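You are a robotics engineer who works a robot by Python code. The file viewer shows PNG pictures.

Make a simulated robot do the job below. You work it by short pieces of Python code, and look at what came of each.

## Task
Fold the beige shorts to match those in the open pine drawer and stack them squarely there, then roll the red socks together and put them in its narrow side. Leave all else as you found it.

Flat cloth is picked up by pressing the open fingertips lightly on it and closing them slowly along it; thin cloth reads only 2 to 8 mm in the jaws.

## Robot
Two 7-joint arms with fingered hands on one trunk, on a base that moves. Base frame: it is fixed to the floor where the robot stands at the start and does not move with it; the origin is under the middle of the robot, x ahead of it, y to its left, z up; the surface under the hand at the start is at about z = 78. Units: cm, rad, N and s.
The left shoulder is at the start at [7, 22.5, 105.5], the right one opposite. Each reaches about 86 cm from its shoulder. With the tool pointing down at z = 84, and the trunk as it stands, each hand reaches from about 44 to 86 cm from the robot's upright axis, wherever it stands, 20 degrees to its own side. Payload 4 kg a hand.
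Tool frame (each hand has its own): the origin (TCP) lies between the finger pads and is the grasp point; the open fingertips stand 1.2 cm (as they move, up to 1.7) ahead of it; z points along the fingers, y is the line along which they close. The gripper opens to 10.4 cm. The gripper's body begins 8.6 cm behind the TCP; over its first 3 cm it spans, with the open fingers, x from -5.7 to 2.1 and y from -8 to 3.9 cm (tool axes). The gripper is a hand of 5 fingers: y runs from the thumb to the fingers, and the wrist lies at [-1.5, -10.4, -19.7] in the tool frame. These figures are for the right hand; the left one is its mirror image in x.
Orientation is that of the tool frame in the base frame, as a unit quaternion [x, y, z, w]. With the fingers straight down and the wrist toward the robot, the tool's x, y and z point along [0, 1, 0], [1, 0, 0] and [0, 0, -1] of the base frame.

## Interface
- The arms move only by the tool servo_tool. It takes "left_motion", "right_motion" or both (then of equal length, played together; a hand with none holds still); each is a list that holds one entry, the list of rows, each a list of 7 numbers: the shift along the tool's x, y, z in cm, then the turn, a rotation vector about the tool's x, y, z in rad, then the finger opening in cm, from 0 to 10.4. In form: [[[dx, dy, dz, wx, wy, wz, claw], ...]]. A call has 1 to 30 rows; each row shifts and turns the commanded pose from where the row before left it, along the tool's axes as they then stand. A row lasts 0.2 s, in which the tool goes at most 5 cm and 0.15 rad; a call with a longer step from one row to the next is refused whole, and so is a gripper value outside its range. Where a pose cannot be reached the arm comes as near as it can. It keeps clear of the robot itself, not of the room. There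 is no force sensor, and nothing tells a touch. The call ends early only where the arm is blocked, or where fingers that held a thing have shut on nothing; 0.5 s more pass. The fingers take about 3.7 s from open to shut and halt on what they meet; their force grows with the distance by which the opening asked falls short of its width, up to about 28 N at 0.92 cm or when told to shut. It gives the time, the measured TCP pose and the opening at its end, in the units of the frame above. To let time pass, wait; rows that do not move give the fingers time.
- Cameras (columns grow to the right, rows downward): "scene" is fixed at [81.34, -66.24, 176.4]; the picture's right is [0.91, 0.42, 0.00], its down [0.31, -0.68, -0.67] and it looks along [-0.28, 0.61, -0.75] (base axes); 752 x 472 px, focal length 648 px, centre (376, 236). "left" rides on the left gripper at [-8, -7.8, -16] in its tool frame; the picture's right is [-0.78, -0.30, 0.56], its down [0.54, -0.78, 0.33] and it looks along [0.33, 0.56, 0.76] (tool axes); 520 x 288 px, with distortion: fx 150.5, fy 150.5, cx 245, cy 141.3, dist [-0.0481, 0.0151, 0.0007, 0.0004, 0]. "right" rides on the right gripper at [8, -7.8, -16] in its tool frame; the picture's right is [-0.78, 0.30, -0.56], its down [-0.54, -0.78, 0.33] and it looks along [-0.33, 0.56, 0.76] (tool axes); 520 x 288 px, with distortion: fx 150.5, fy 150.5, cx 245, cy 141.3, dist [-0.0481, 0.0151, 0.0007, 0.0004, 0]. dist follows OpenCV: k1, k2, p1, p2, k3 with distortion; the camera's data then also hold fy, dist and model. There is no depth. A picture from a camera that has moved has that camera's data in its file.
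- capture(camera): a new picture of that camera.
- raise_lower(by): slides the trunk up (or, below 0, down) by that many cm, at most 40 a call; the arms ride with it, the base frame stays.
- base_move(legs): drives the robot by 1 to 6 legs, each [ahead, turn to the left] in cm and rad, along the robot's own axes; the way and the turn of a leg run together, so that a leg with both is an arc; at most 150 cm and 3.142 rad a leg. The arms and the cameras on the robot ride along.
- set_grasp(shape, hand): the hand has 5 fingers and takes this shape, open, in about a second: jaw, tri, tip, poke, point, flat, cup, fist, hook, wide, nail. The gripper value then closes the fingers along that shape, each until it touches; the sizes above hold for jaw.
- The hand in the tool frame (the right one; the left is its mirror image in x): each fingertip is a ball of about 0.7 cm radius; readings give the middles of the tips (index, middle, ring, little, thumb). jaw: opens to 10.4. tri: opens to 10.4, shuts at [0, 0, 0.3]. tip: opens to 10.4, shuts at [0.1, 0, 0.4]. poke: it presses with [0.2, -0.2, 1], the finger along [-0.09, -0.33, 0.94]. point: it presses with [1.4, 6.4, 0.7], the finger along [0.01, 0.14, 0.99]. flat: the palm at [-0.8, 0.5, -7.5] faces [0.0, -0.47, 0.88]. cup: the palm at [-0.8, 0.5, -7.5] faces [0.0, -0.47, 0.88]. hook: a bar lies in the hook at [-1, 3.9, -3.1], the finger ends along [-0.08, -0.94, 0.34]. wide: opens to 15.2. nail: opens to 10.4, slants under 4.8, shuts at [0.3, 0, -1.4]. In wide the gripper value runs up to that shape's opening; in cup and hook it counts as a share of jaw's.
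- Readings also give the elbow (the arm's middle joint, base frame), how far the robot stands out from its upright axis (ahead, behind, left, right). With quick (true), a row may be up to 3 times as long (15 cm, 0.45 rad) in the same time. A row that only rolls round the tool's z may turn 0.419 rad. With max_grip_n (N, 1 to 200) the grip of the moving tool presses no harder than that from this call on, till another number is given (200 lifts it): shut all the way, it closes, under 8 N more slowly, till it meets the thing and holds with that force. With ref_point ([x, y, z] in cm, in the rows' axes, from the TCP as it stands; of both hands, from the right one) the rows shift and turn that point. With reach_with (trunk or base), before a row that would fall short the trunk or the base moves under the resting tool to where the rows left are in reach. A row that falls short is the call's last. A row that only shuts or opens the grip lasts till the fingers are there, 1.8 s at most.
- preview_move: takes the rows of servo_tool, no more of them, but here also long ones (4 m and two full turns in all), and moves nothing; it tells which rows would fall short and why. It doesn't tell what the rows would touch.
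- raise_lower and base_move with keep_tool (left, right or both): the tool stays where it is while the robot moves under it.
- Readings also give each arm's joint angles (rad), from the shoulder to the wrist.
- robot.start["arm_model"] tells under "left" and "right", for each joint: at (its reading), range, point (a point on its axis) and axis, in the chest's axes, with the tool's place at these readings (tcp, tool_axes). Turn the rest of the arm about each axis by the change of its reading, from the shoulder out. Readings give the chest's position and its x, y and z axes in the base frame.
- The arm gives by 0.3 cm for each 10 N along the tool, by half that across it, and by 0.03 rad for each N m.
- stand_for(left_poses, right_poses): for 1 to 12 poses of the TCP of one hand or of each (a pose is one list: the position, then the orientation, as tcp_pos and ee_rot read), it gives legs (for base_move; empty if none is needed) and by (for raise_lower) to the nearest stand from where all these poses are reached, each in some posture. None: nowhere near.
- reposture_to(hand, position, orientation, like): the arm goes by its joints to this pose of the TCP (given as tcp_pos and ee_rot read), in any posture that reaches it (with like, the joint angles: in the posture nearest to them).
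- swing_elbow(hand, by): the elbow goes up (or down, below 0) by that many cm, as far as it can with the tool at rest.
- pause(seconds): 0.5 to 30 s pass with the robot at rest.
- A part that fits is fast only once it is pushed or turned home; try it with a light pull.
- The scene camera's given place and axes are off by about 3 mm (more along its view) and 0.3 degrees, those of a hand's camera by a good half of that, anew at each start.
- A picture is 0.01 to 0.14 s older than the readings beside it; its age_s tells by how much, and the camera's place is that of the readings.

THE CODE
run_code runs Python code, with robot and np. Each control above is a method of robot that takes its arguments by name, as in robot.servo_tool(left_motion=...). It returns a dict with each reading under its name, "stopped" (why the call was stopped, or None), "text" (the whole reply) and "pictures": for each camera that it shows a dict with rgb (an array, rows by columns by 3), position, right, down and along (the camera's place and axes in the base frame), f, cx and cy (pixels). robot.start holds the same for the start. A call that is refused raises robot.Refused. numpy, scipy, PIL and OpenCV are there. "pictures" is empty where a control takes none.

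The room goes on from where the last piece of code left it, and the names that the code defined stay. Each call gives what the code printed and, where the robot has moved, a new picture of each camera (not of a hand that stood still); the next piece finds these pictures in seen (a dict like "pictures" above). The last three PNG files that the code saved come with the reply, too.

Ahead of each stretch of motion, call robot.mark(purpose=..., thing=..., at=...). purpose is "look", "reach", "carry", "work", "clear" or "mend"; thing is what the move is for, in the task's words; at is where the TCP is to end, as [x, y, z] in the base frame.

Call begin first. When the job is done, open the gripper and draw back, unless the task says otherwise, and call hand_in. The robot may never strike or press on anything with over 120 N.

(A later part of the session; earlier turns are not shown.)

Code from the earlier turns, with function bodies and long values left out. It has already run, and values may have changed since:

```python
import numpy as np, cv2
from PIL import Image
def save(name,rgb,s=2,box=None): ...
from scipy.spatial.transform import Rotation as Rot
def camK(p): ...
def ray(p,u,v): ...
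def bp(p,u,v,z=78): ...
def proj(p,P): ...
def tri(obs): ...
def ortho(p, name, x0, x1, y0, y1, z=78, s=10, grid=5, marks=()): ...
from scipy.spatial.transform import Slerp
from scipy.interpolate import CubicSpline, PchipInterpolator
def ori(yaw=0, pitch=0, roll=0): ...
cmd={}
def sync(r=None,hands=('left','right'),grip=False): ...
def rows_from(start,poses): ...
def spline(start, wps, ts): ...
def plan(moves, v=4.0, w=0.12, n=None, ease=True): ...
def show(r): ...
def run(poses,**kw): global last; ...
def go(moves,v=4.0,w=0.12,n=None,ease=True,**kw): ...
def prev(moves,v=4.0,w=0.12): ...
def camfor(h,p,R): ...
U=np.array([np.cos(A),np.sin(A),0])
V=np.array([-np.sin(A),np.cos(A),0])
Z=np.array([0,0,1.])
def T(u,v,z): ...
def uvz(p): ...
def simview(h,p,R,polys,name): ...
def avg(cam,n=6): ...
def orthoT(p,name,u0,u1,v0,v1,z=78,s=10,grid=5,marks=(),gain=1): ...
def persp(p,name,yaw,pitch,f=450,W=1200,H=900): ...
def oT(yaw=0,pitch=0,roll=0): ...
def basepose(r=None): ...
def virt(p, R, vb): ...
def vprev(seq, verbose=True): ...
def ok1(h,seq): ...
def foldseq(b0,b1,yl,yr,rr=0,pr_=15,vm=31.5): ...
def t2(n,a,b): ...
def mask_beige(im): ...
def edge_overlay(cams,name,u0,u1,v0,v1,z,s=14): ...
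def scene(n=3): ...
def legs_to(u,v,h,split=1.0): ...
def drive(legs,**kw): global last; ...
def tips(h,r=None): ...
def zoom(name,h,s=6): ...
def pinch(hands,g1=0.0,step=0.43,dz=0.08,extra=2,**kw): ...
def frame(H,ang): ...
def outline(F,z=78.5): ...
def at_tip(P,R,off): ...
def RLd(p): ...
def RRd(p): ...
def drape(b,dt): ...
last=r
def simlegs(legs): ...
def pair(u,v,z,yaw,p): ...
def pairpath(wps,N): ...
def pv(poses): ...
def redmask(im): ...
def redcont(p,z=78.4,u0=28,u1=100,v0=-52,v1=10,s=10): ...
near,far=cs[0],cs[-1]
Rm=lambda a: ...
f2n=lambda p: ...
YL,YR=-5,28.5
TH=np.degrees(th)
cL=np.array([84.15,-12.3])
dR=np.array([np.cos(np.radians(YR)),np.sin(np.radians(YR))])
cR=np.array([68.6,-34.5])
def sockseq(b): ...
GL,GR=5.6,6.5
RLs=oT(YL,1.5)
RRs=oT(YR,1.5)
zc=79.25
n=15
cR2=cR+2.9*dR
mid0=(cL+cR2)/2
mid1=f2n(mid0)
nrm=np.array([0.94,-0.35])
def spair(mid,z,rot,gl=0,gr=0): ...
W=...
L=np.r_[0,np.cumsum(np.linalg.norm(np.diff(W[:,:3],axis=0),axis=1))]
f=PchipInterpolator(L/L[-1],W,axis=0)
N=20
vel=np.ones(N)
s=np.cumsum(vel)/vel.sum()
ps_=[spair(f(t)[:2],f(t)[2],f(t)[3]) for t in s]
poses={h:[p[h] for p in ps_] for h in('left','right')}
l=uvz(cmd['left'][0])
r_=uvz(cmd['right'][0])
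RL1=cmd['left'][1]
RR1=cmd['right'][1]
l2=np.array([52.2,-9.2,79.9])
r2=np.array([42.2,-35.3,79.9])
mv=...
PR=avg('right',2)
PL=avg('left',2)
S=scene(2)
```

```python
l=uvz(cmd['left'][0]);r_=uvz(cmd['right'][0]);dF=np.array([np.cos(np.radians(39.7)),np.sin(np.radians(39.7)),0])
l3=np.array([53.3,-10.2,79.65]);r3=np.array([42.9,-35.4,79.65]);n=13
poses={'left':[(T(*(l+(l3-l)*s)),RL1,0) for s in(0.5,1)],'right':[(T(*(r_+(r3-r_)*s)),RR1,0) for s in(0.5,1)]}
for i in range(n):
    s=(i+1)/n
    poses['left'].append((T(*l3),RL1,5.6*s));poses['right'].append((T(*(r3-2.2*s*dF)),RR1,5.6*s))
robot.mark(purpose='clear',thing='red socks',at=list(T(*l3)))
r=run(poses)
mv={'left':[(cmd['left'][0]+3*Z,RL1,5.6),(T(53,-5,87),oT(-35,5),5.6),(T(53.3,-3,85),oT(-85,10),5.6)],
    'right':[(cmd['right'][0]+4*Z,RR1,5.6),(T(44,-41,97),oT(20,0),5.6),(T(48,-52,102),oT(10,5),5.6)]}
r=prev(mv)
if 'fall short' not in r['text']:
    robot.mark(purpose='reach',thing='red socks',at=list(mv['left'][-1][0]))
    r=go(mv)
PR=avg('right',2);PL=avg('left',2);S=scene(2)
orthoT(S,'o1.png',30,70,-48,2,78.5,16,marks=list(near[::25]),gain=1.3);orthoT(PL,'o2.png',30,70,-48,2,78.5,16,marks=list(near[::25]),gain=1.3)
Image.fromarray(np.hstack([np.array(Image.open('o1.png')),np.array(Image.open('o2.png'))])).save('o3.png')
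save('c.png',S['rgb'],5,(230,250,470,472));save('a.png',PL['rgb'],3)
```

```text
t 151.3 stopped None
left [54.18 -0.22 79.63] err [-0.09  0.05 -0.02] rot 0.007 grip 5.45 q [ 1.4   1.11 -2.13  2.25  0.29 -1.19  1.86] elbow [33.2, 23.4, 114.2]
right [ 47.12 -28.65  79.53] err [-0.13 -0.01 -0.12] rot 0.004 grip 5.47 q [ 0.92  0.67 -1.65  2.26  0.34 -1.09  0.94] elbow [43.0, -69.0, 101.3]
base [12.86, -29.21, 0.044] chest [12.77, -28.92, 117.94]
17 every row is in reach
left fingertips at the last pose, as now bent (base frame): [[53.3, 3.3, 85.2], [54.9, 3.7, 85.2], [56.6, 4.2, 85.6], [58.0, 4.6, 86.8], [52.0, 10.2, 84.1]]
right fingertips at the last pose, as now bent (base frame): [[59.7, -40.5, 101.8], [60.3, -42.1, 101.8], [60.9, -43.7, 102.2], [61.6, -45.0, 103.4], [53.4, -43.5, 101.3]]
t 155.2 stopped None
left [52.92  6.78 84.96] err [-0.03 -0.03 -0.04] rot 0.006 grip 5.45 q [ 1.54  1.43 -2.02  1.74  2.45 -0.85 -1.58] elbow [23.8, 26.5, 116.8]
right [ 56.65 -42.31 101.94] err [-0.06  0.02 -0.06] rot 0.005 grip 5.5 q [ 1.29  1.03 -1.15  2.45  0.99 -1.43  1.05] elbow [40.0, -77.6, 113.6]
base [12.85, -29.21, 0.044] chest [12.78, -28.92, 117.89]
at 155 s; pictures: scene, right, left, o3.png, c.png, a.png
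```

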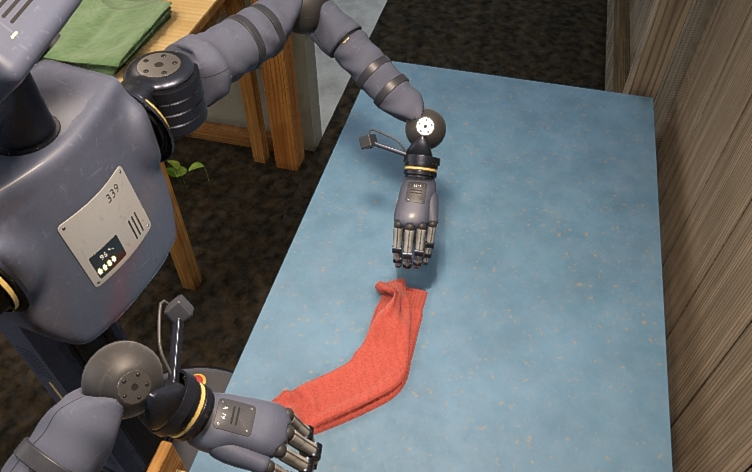

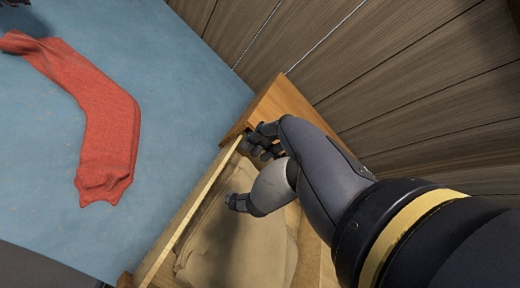

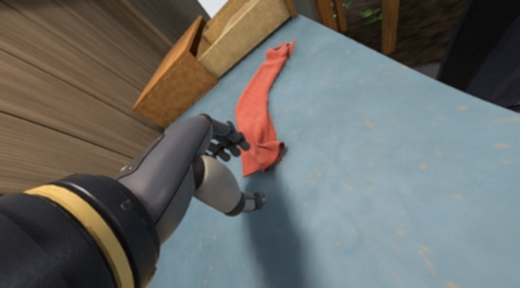

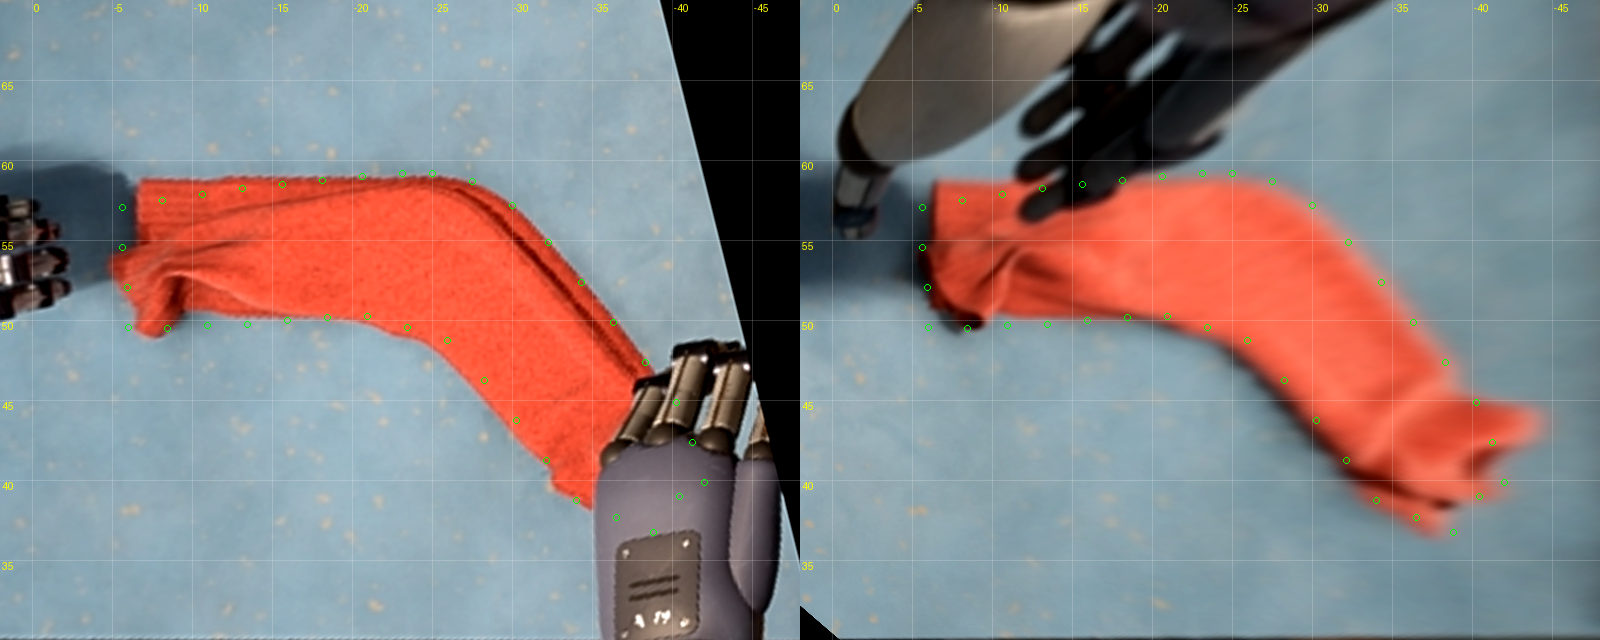

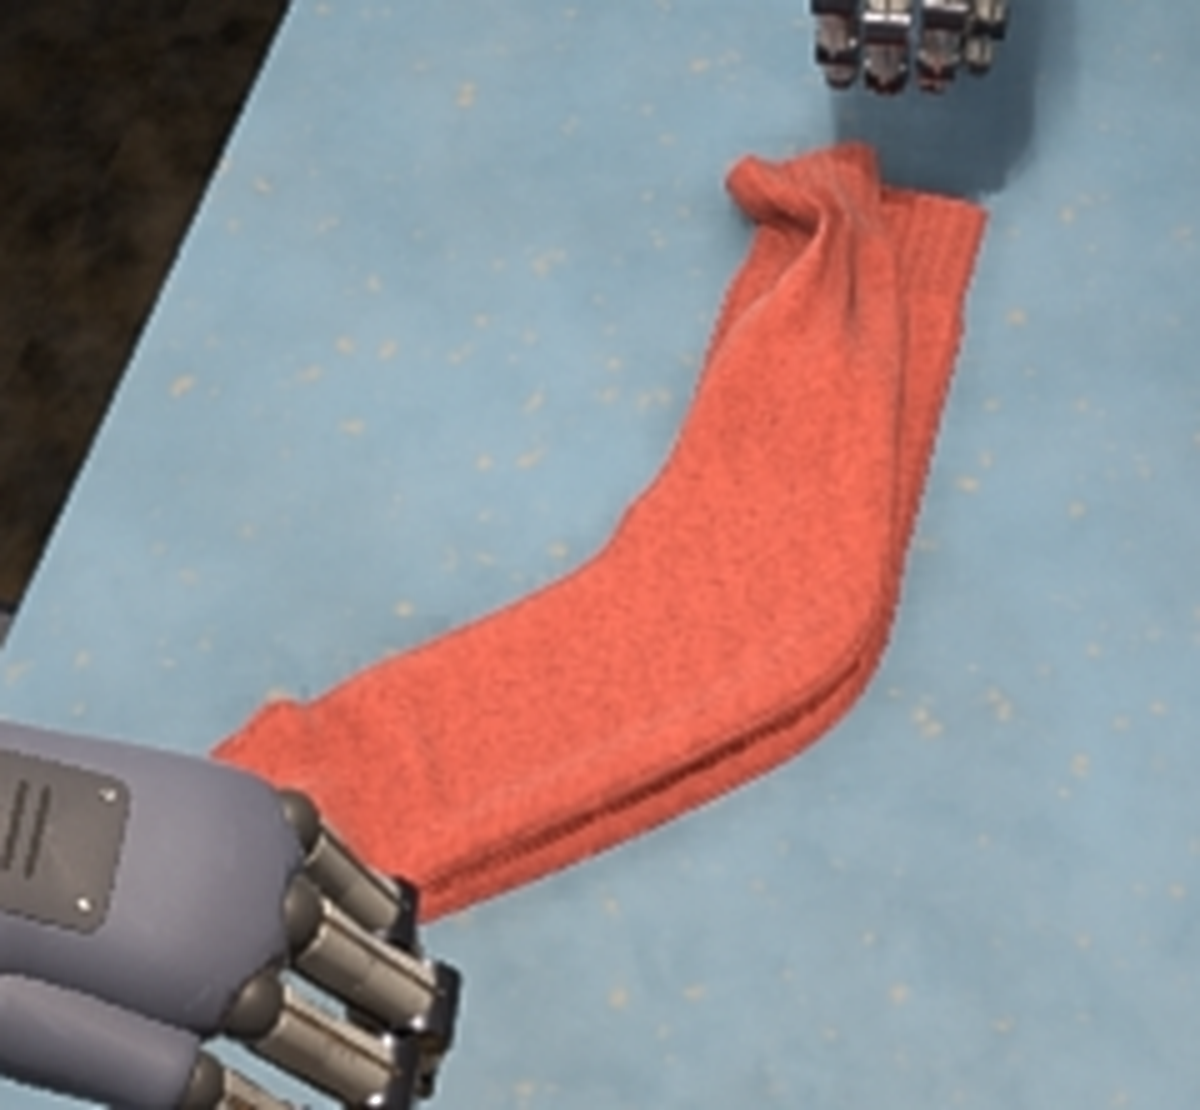

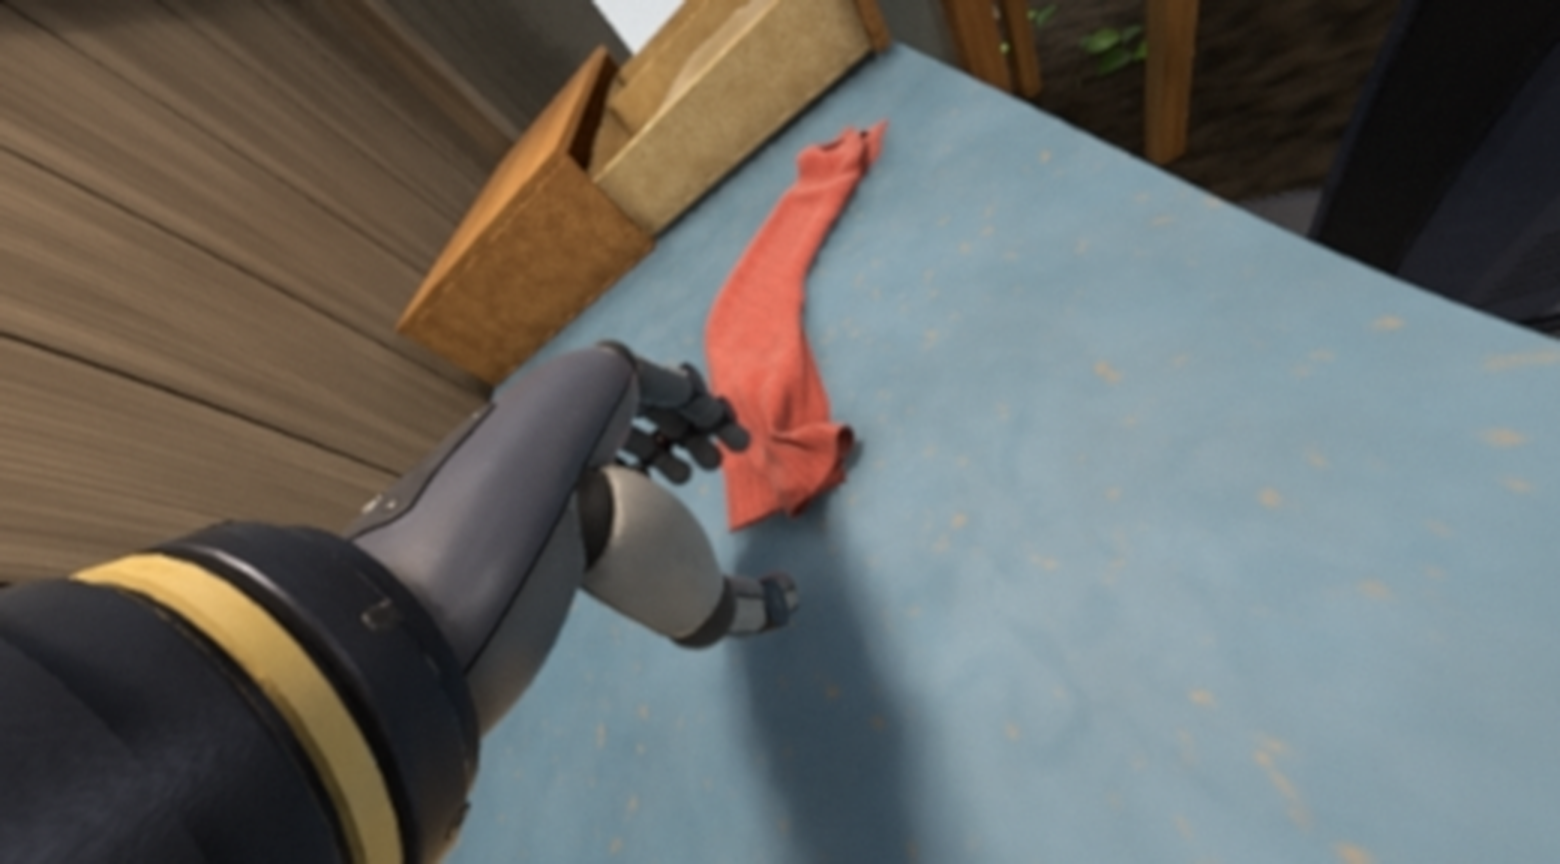

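```python
import inspect
sc=scene(6)
orthoT(sc,'s_o.png',28,68,-50,10,78.3,16,5)
zoom('l.png','left'); zoom('r.png','right')
print(cmd['left'],cmd['right'])
```

```text
[array([52.95,  6.81, 85.  ]), Rotation.from_matrix(array([[ 0.96,  0.26,  0.05],
                            [ 0.27, -0.95, -0.17],
                            [-0.  ,  0.17, -0.98]])), 5.6] [array([ 56.71, -42.33, 102.  ]), Rotation.from_matrix(array([[-0.35,  0.93,  0.08],
                            [ 0.94,  0.35,  0.03],
                            [ 0.  ,  0.09, -1.  ]])), 5.6]
at 155 s; pictures: s_o.png, l.png, r.png
```

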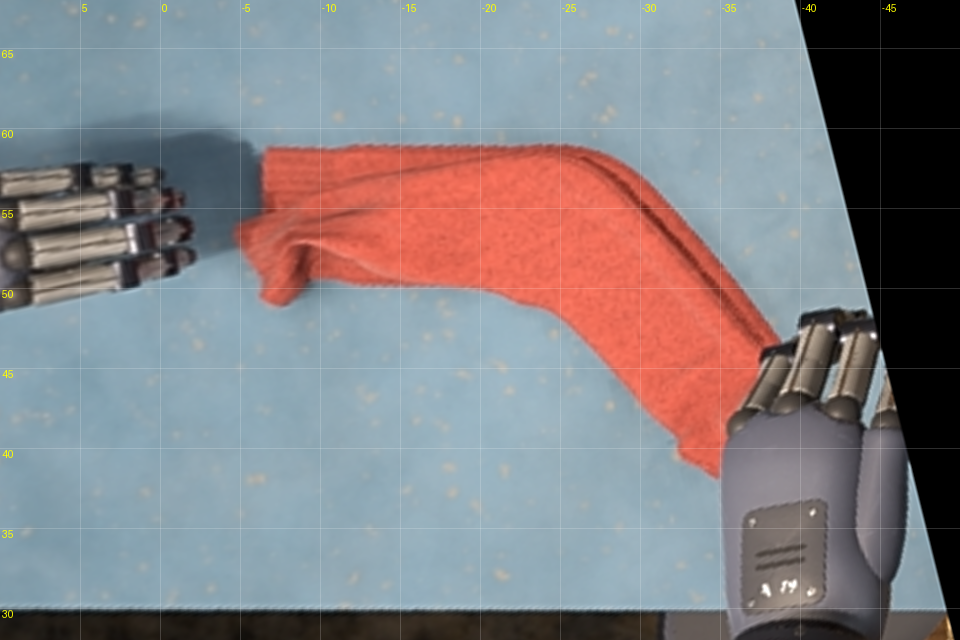

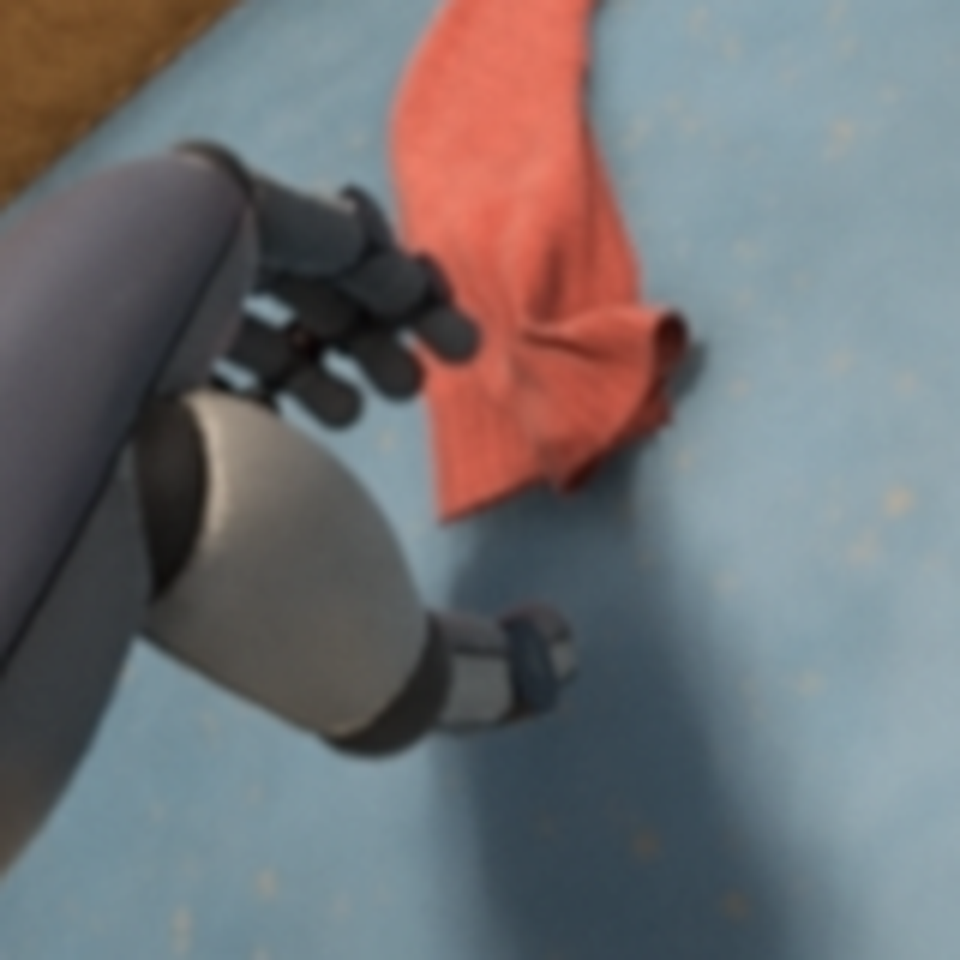

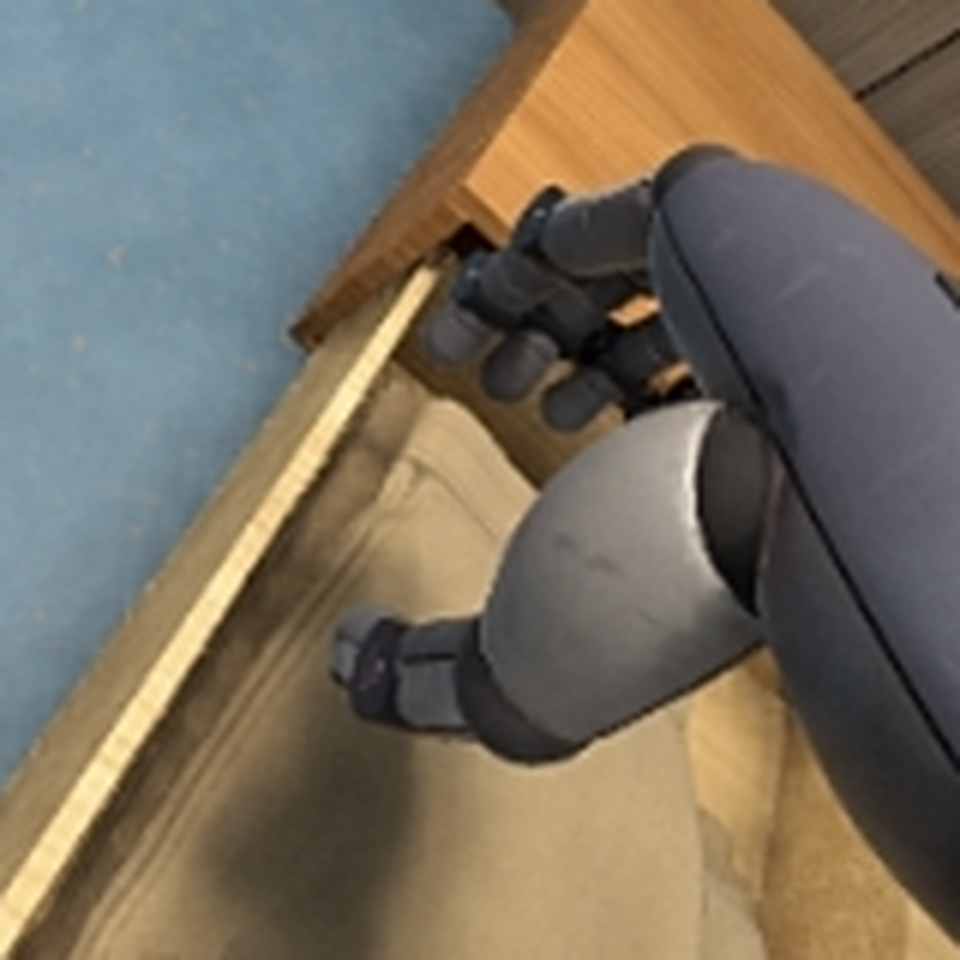

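```python
pl=avg('left',4);pr=avg('right',4)
save('l.png',pl['rgb'],2); save('r.png',pr['rgb'],2); save('s.png',sc['rgb'],2)
print(np.round(tips('left'),2)); print(last['left_fingertips']); print(uvz(last['left_elbow']) if 'left_elbow' in last else last.keys())
```

```text
[[53.01 -6.56 85.24]
 [54.66 -6.43 85.12]
 [56.42 -6.36 85.64]
 [57.88 -6.22 86.77]
 [52.9   0.44 84.01]]
[[-0.57, 3.49, 0.35], [1.08, 3.49, 0.47], [2.84, 3.67, -0.03], [4.3, 3.86, -1.15], [-0.05, -3.6, 0.31]]
[ 28.25  21.69 116.8 ]
at 155 s; pictures: l.png, r.png, s.png
```

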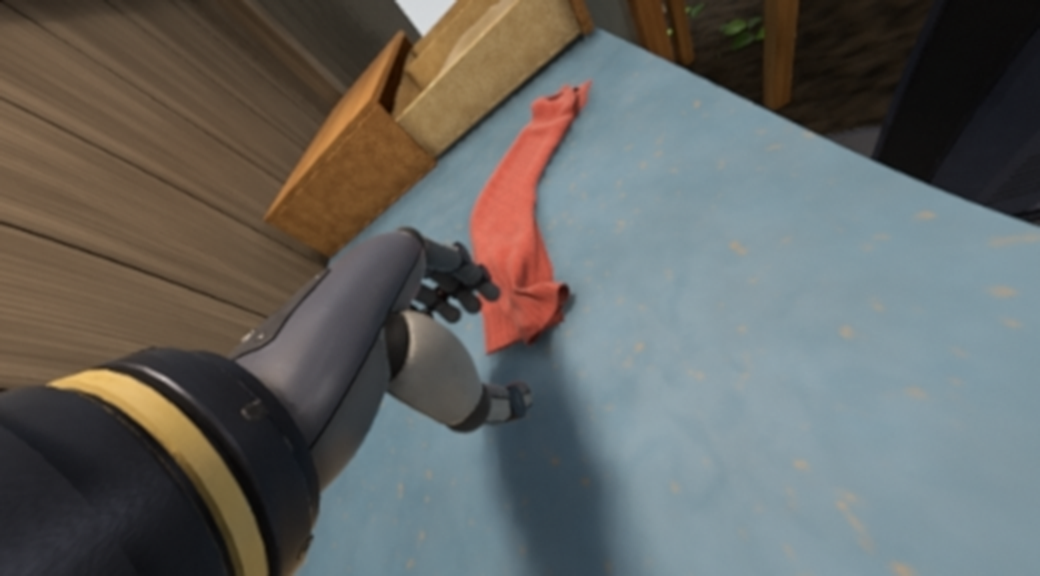

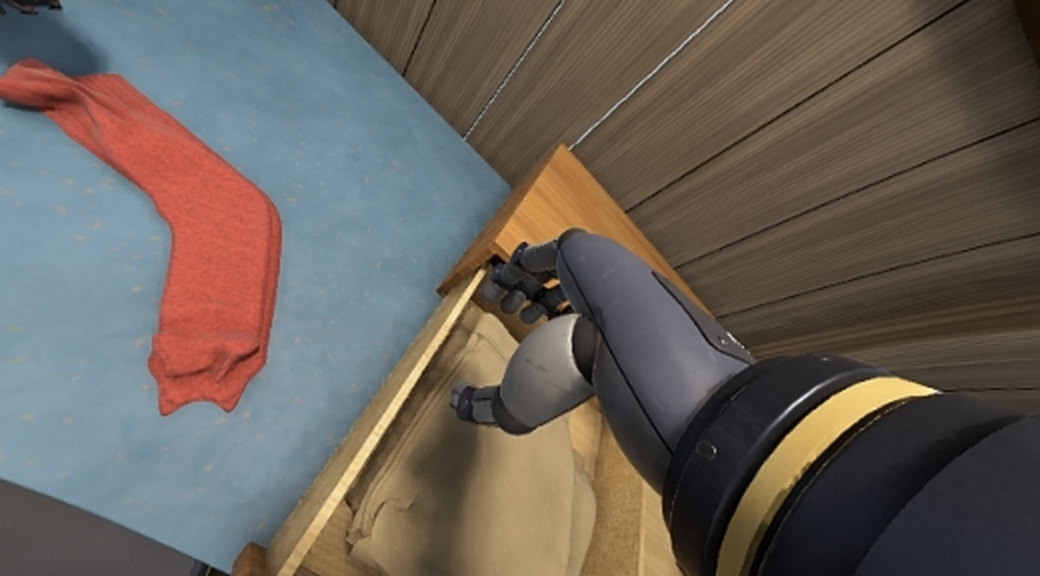

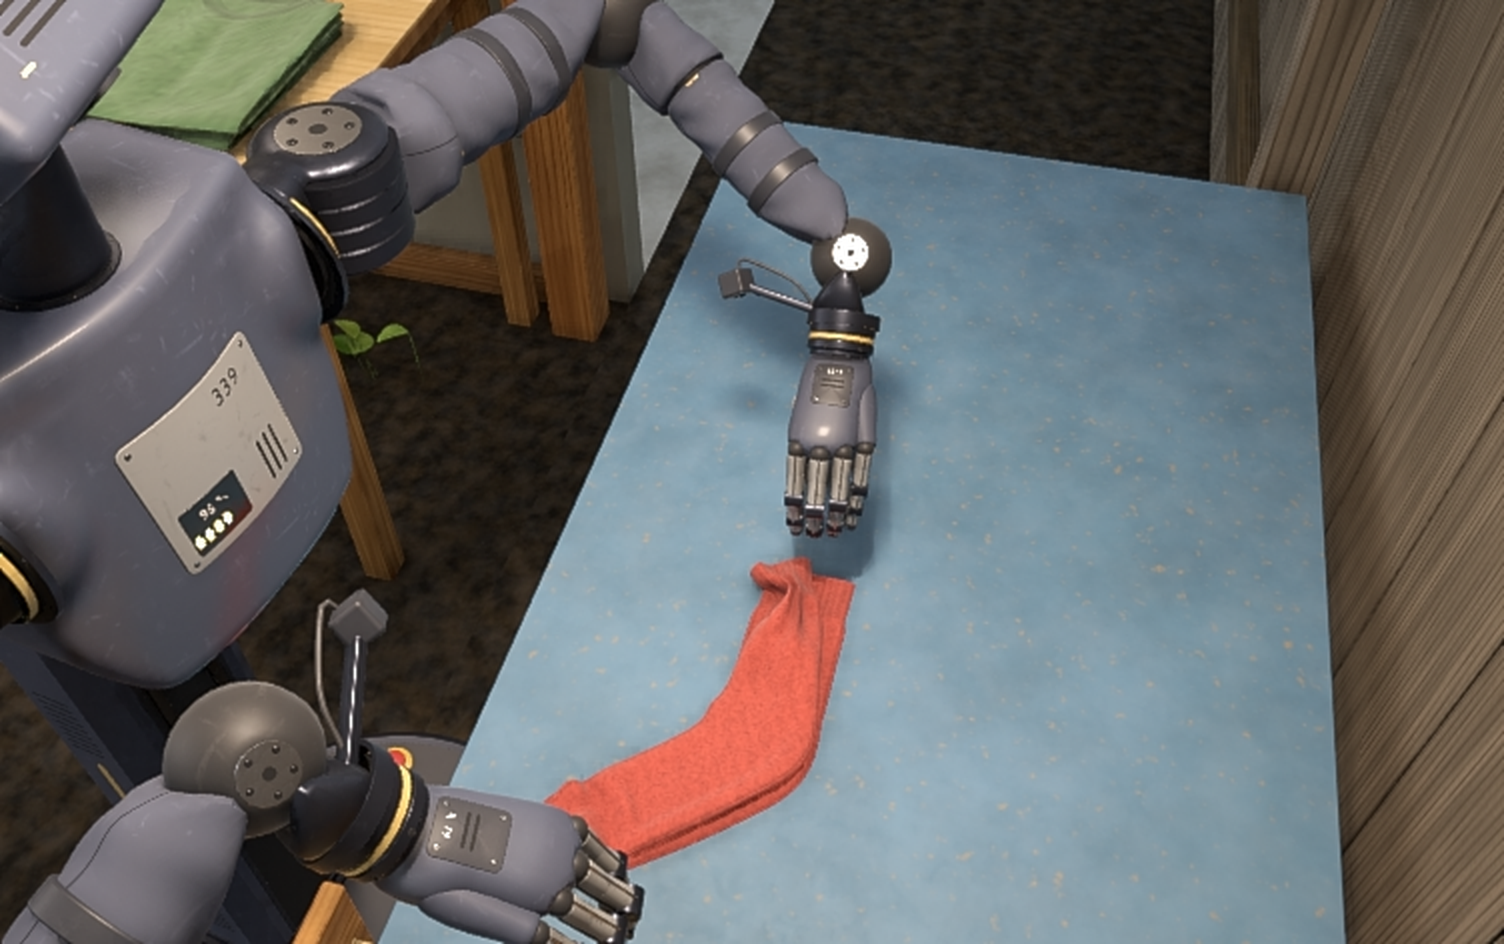

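```python
def fwd(yaw): return np.cos(np.radians(yaw))*U+np.sin(np.radians(yaw))*V
def closeto(h,g1,d=np.zeros(3),R1=None,step=0.42,extra=2,**kw):
    p0,R0_,g0=cmd[h];n=int(np.ceil((g0-g1)/step-1e-6))
    sl=Slerp([0,1],Rot.concatenate([R0_,R1 if R1 is not None else R0_]))
    ps=[(p0+np.asarray(d)*min(1,(i+1)/n),sl(min(1,(i+1)/n)),g0+(g1-g0)*min(1,(i+1)/n)) for i in range(n+extra)]
    return run({h:ps},**kw)
P=T(54.2,-9.4,79.25)
robot.mark(purpose='reach',thing='red socks (both cuffs)',at=list(map(float,P)))
r=go({'left':[(T(54.1,-8.9,82.2),oT(-88,4),4.3),(P,oT(-88,3),4.3)]},v=2.5)
print(np.round(tips('left'),2))
zoom('l.png','left');
sc=scene(3);orthoT(sc,'s_o.png',40,68,-30,5,78.3,24,5);
```

```text
t 156.9 stopped None
left [55.06  0.63 79.51] err [ 0.06 -0.05  0.26] rot 0.003 grip 4.22 q [ 1.51  1.19 -2.11  1.75  2.28 -0.64 -1.4 ] elbow [31.4, 24.4, 116.0]
right [ 56.59 -42.33 101.91] err [-0.12  0.   -0.09] rot 0.005 grip 5.5 q [ 1.29  1.03 -1.15  2.45  0.99 -1.43  1.05] elbow [40.0, -77.6, 113.6]
base [12.85, -29.21, 0.044] chest [12.72, -28.96, 117.9]
[[ 53.71 -12.3   79.21]
 [ 55.44 -12.22  79.35]
 [ 57.16 -12.29  79.63]
 [ 58.61 -12.31  80.83]
 [ 54.17  -6.81  79.15]]
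at 157 s; pictures: scene, left, l.png, s_o.png
```

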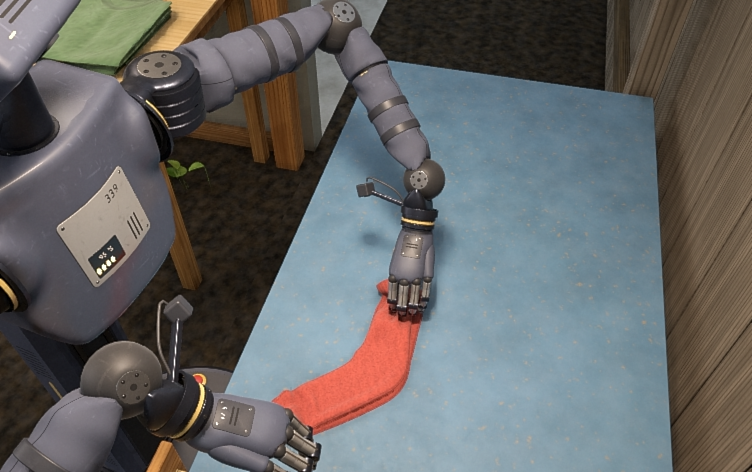

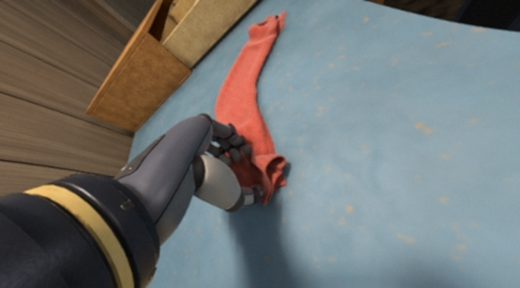

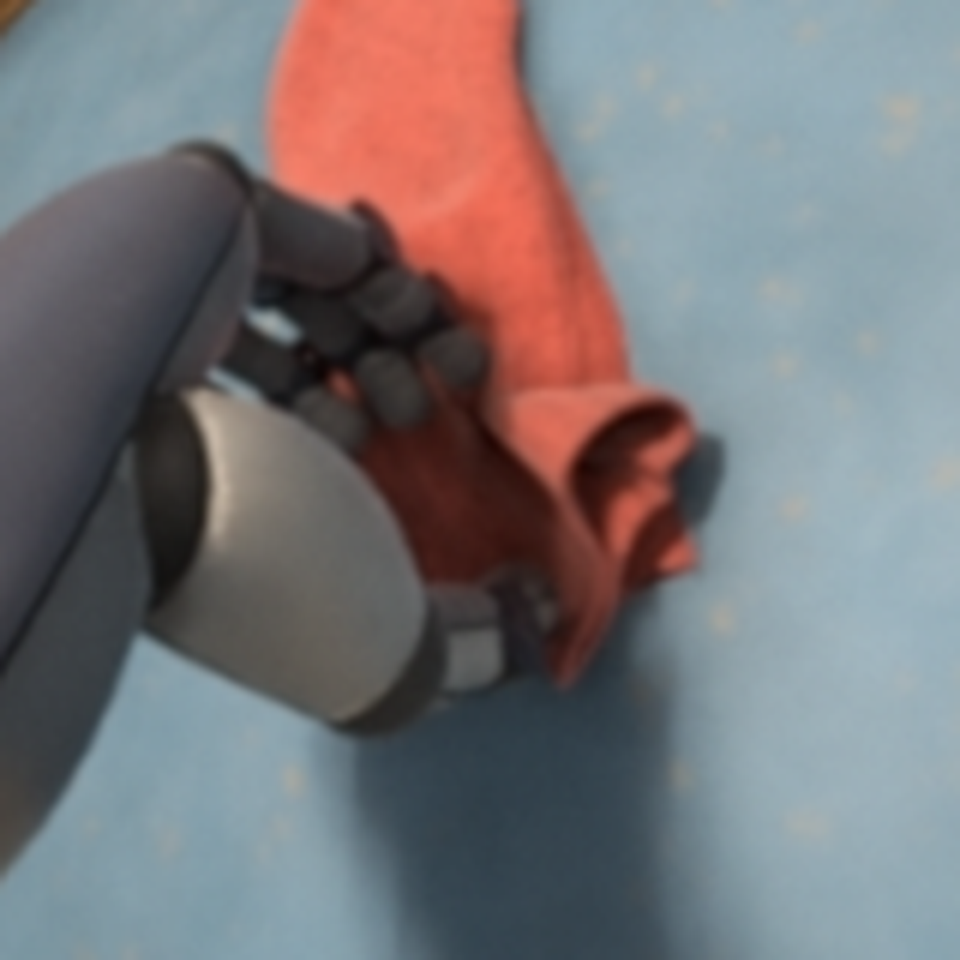

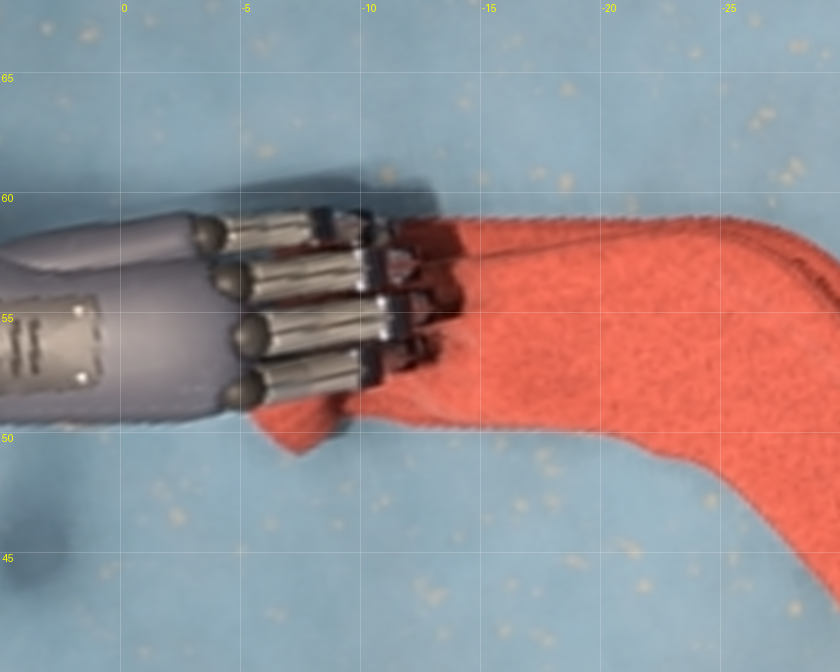

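```python
f=fwd(-88)
robot.mark(purpose='work',thing='red socks (roll: first turn)',at=list(map(float,T(54.3,-12.5,82.3))))
r=closeto('left',0.0,f*1.3+0.08*Z)
r=go({'left':[(T(54.3,-11.3,81.0),oT(-88,-3),0),(T(54.3,-12.8,82.2),oT(-88,-14),0)]},v=1.2,w=0.1)
zoom('l.png','left');
p=avg('right',3);save('r.png',p['rgb'],6,(0,0,160,130))
sc=scene(3);orthoT(sc,'s_o.png',40,68,-30,5,78.3,24,5);
```

```text
t 160.5 stopped None
left [55.34 -0.6  79.43] err [ 0.05 -0.01  0.1 ] rot 0.004 grip 0.6 q [ 1.5   1.16 -2.11  1.76  2.27 -0.61 -1.37] elbow [32.1, 24.1, 115.8]
right [ 56.6  -42.31 101.93] err [-0.11  0.02 -0.07] rot 0.004 grip 5.5 q [ 1.29  1.03 -1.15  2.45  0.99 -1.43  1.05] elbow [40.0, -77.6, 113.6]
base [12.86, -29.21, 0.044] chest [12.73, -28.93, 117.89]
t 161.8 stopped None
left [55.7  -2.66 82.2 ] err [-0.03 -0.02  0.  ] rot 0.005 grip 0.12 q [ 1.65  1.03 -2.13  1.89  1.74 -0.76 -0.69] elbow [36.1, 22.0, 118.3]
right [ 56.64 -42.3  101.92] err [-0.07  0.03 -0.08] rot 0.005 grip 5.5 q [ 1.29  1.03 -1.15  2.45  0.99 -1.43  1.05] elbow [40.0, -77.6, 113.6]
base [12.85, -29.21, 0.044] chest [12.77, -28.92, 117.86]
at 162 s; pictures: scene, left, l.png, r.png, s_o.png
```

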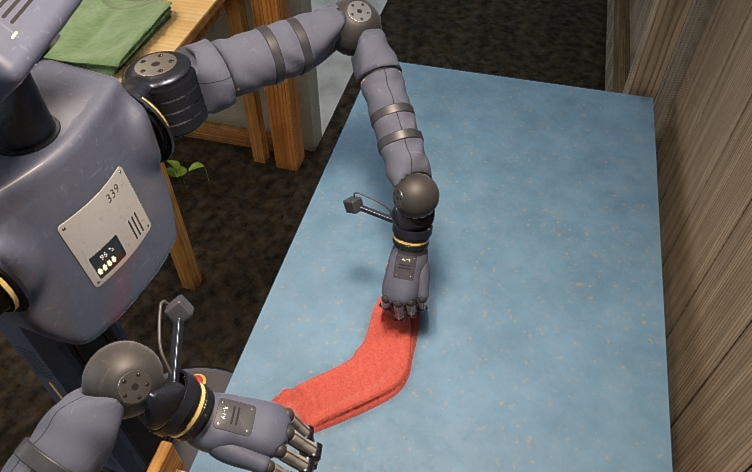

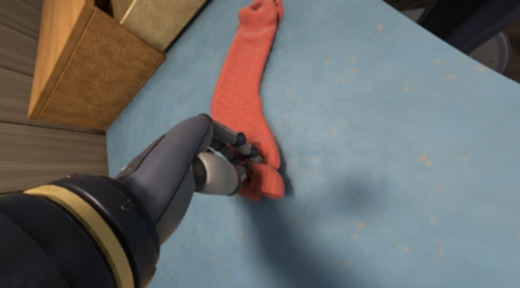

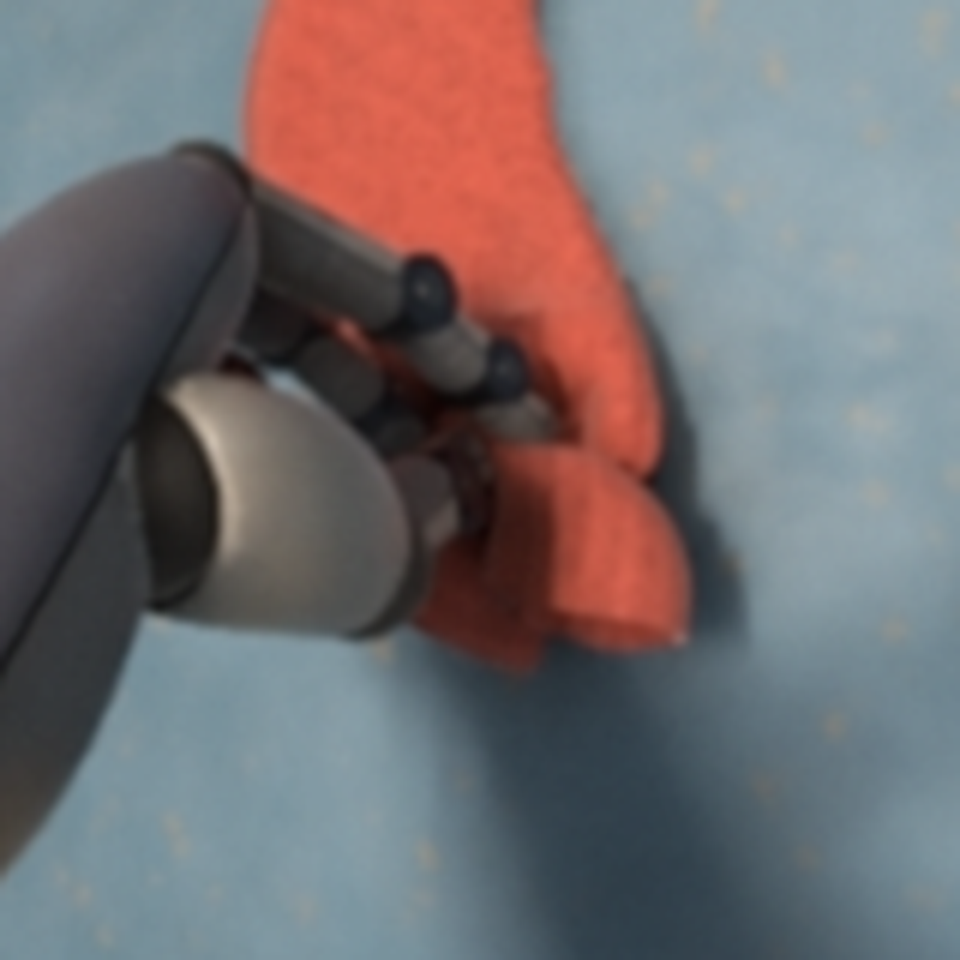

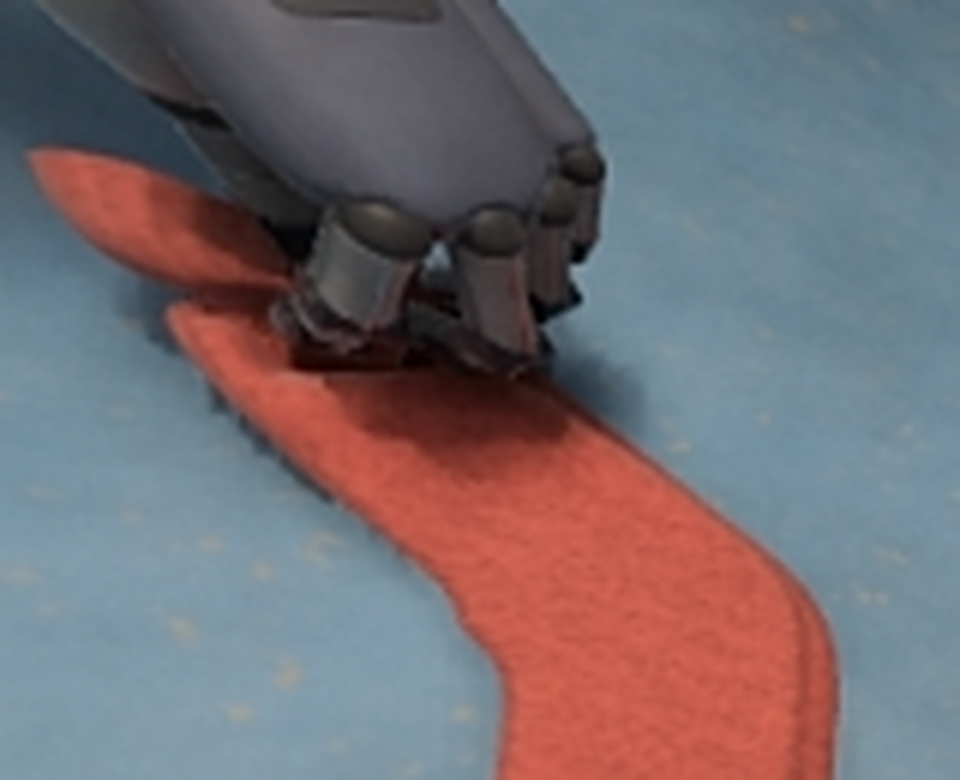

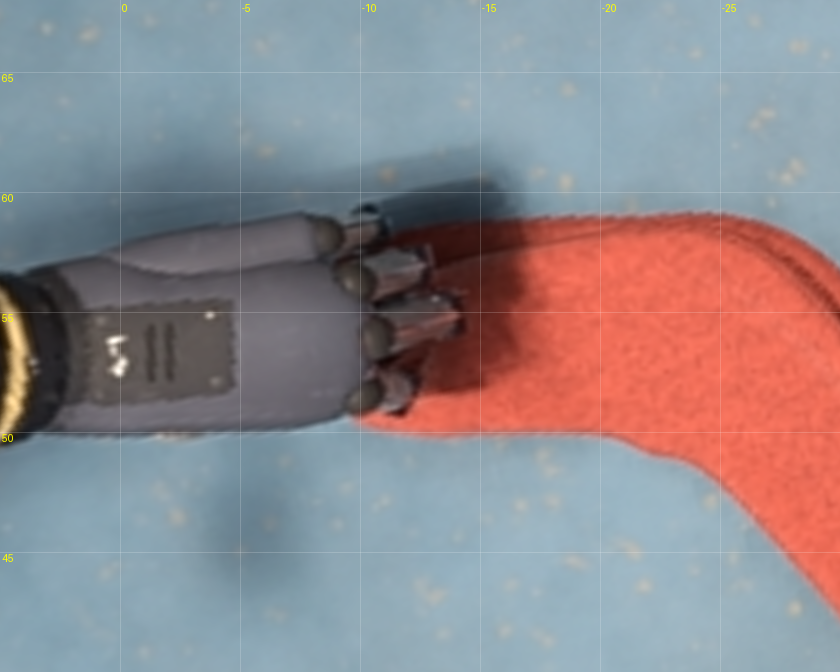

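```python
pl=avg('left',8);pr=avg('right',8)
def enh(rgb,box,s,name,g=0.6):
    x0,y0,x1,y1=box
    im=(255*(rgb[y0:y1,x0:x1]/255.)**g).astype(np.uint8)
    im=cv2.resize(im,None,fx=s,fy=s,interpolation=cv2.INTER_CUBIC)
    b=cv2.GaussianBlur(im,(0,0),s*1.0);im=cv2.addWeighted(im,1.8,b,-0.8,0)
    Image.fromarray(im).save(name)
enh(pl['rgb'],(220,130,310,220),11,'l.png')
enh(pr['rgb'],(0,10,110,100),10,'r.png')
print(np.round(tips('left'),2))
for nm,P in [('orig far corner',T(58.8,-6.5,78.2)),('orig near corner',T(50.5,-6.5,78.2))]:
    print(nm,proj(pl,P),proj(pr,P))
for px in [(259,202),(285,197),(279,169)]:
    print(px,[np.round(uvz(bp(pl,*px,z=z)),1) for z in (78.3,80,81.5)])
print(np.round(uvz(tri([(pl,284,197),(pr,5,26)])[0] if isinstance(tri([(pl,284,197),(pr,5,26)]),tuple) else tri([(pl,284,197),(pr,5,26)])),1))
```

```text
[[ 52.83 -13.26  81.78]
 [ 55.52 -13.69  81.58]
 [ 57.02 -13.01  82.09]
 [ 58.51 -13.45  83.33]
 [ 54.29 -13.15  82.32]]
orig far corner [253.44 220.4 ] [57.8  36.86]
orig near corner [305.37 199.33] [-4.64 40.58]
(259, 202) [array([56.7, -8.5, 78.3]), array([55.9, -8.6, 80. ]), array([55.1, -8.6, 81.5])]
(285, 197) [array([52.8, -7.7, 78.3]), array([52.3, -7.9, 80. ]), array([51.8, -8. , 81.5])]
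(279, 169) [array([ 51.7, -11.4,  78.3]), array([ 51.3, -11.3,  80. ]), array([ 50.9, -11.1,  81.5])]
[51.9 -8.1 82.2]
at 162 s; pictures: l.png, r.png
```

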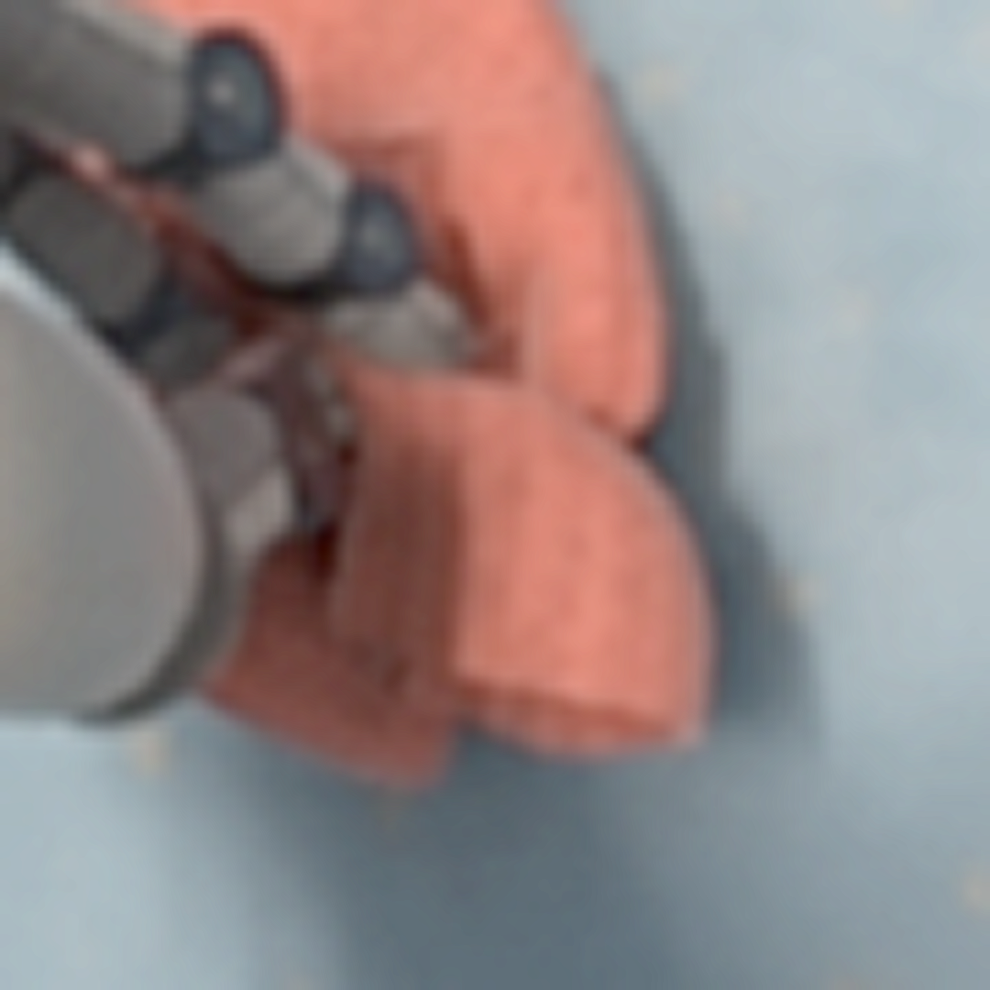

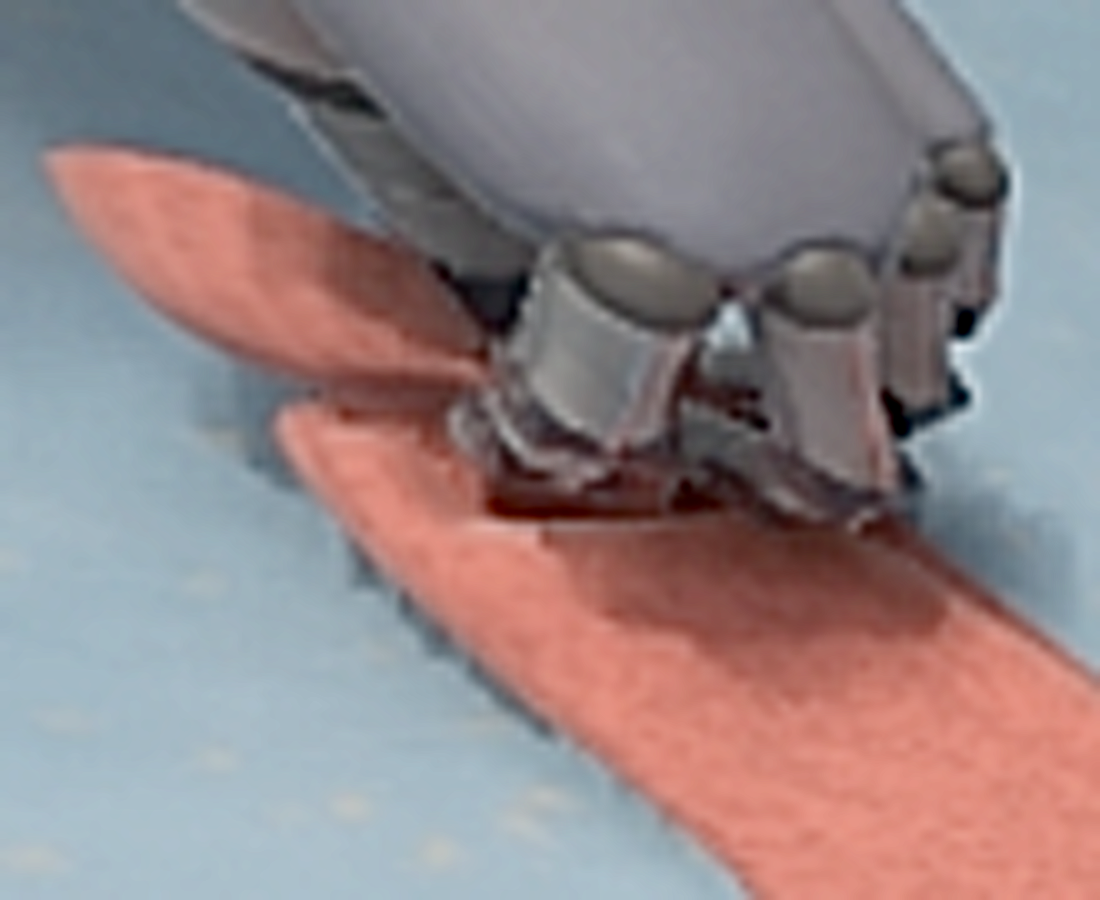

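```python
robot.mark(purpose='work',thing='red socks (roll: first turn)',at=list(map(float,T(54.4,-18.8,80.8))))
mv={'left':[(T(54.4,-16.0,82.4),oT(-88,-32),0),(T(54.4,-18.8,80.9),oT(-88,-46),0)]}
poses,rows=plan(mv,v=1.3,w=0.1)
if pv(poses): r=run(poses)
print(np.round(tips('left'),2))
def look3(u0=40,u1=68,v0=-35,v1=0,rbox=(0,10,150,130)):
    global pl,pr,sc
    pl=avg('left',4);pr=avg('right',4);sc=scene(4)
    enh(pl['rgb'],(200,100,330,230),7,'l.png',0.75)
    enh(pr['rgb'],rbox,7,'r.png',0.75)
    orthoT(sc,'s_o.png',u0,u1,v0,v1,78.3,24,5)
look3()
```

```text
every row is in reach
t 164.0 stopped None
left [56.89 -8.59 80.88] err [-0.03 -0.07 -0.02] rot 0.004 grip 0.05 q [ 1.63  0.47 -2.16  1.71  1.52 -1.16 -0.15] elbow [48.3, 8.6, 118.8]
right [ 56.61 -42.34 101.89] err [-0.1  -0.01 -0.11] rot 0.004 grip 5.5 q [ 1.29  1.03 -1.15  2.45  0.99 -1.43  1.05] elbow [40.0, -77.6, 113.7]
base [12.85, -29.21, 0.044] chest [12.75, -28.96, 117.98]
[[ 52.91 -19.03  80.32]
 [ 55.63 -19.23  79.72]
 [ 57.18 -18.79  80.65]
 [ 58.62 -19.96  81.42]
 [ 54.36 -19.26  80.75]]
at 164 s; pictures: scene, left, l.png, r.png, s_o.png
```

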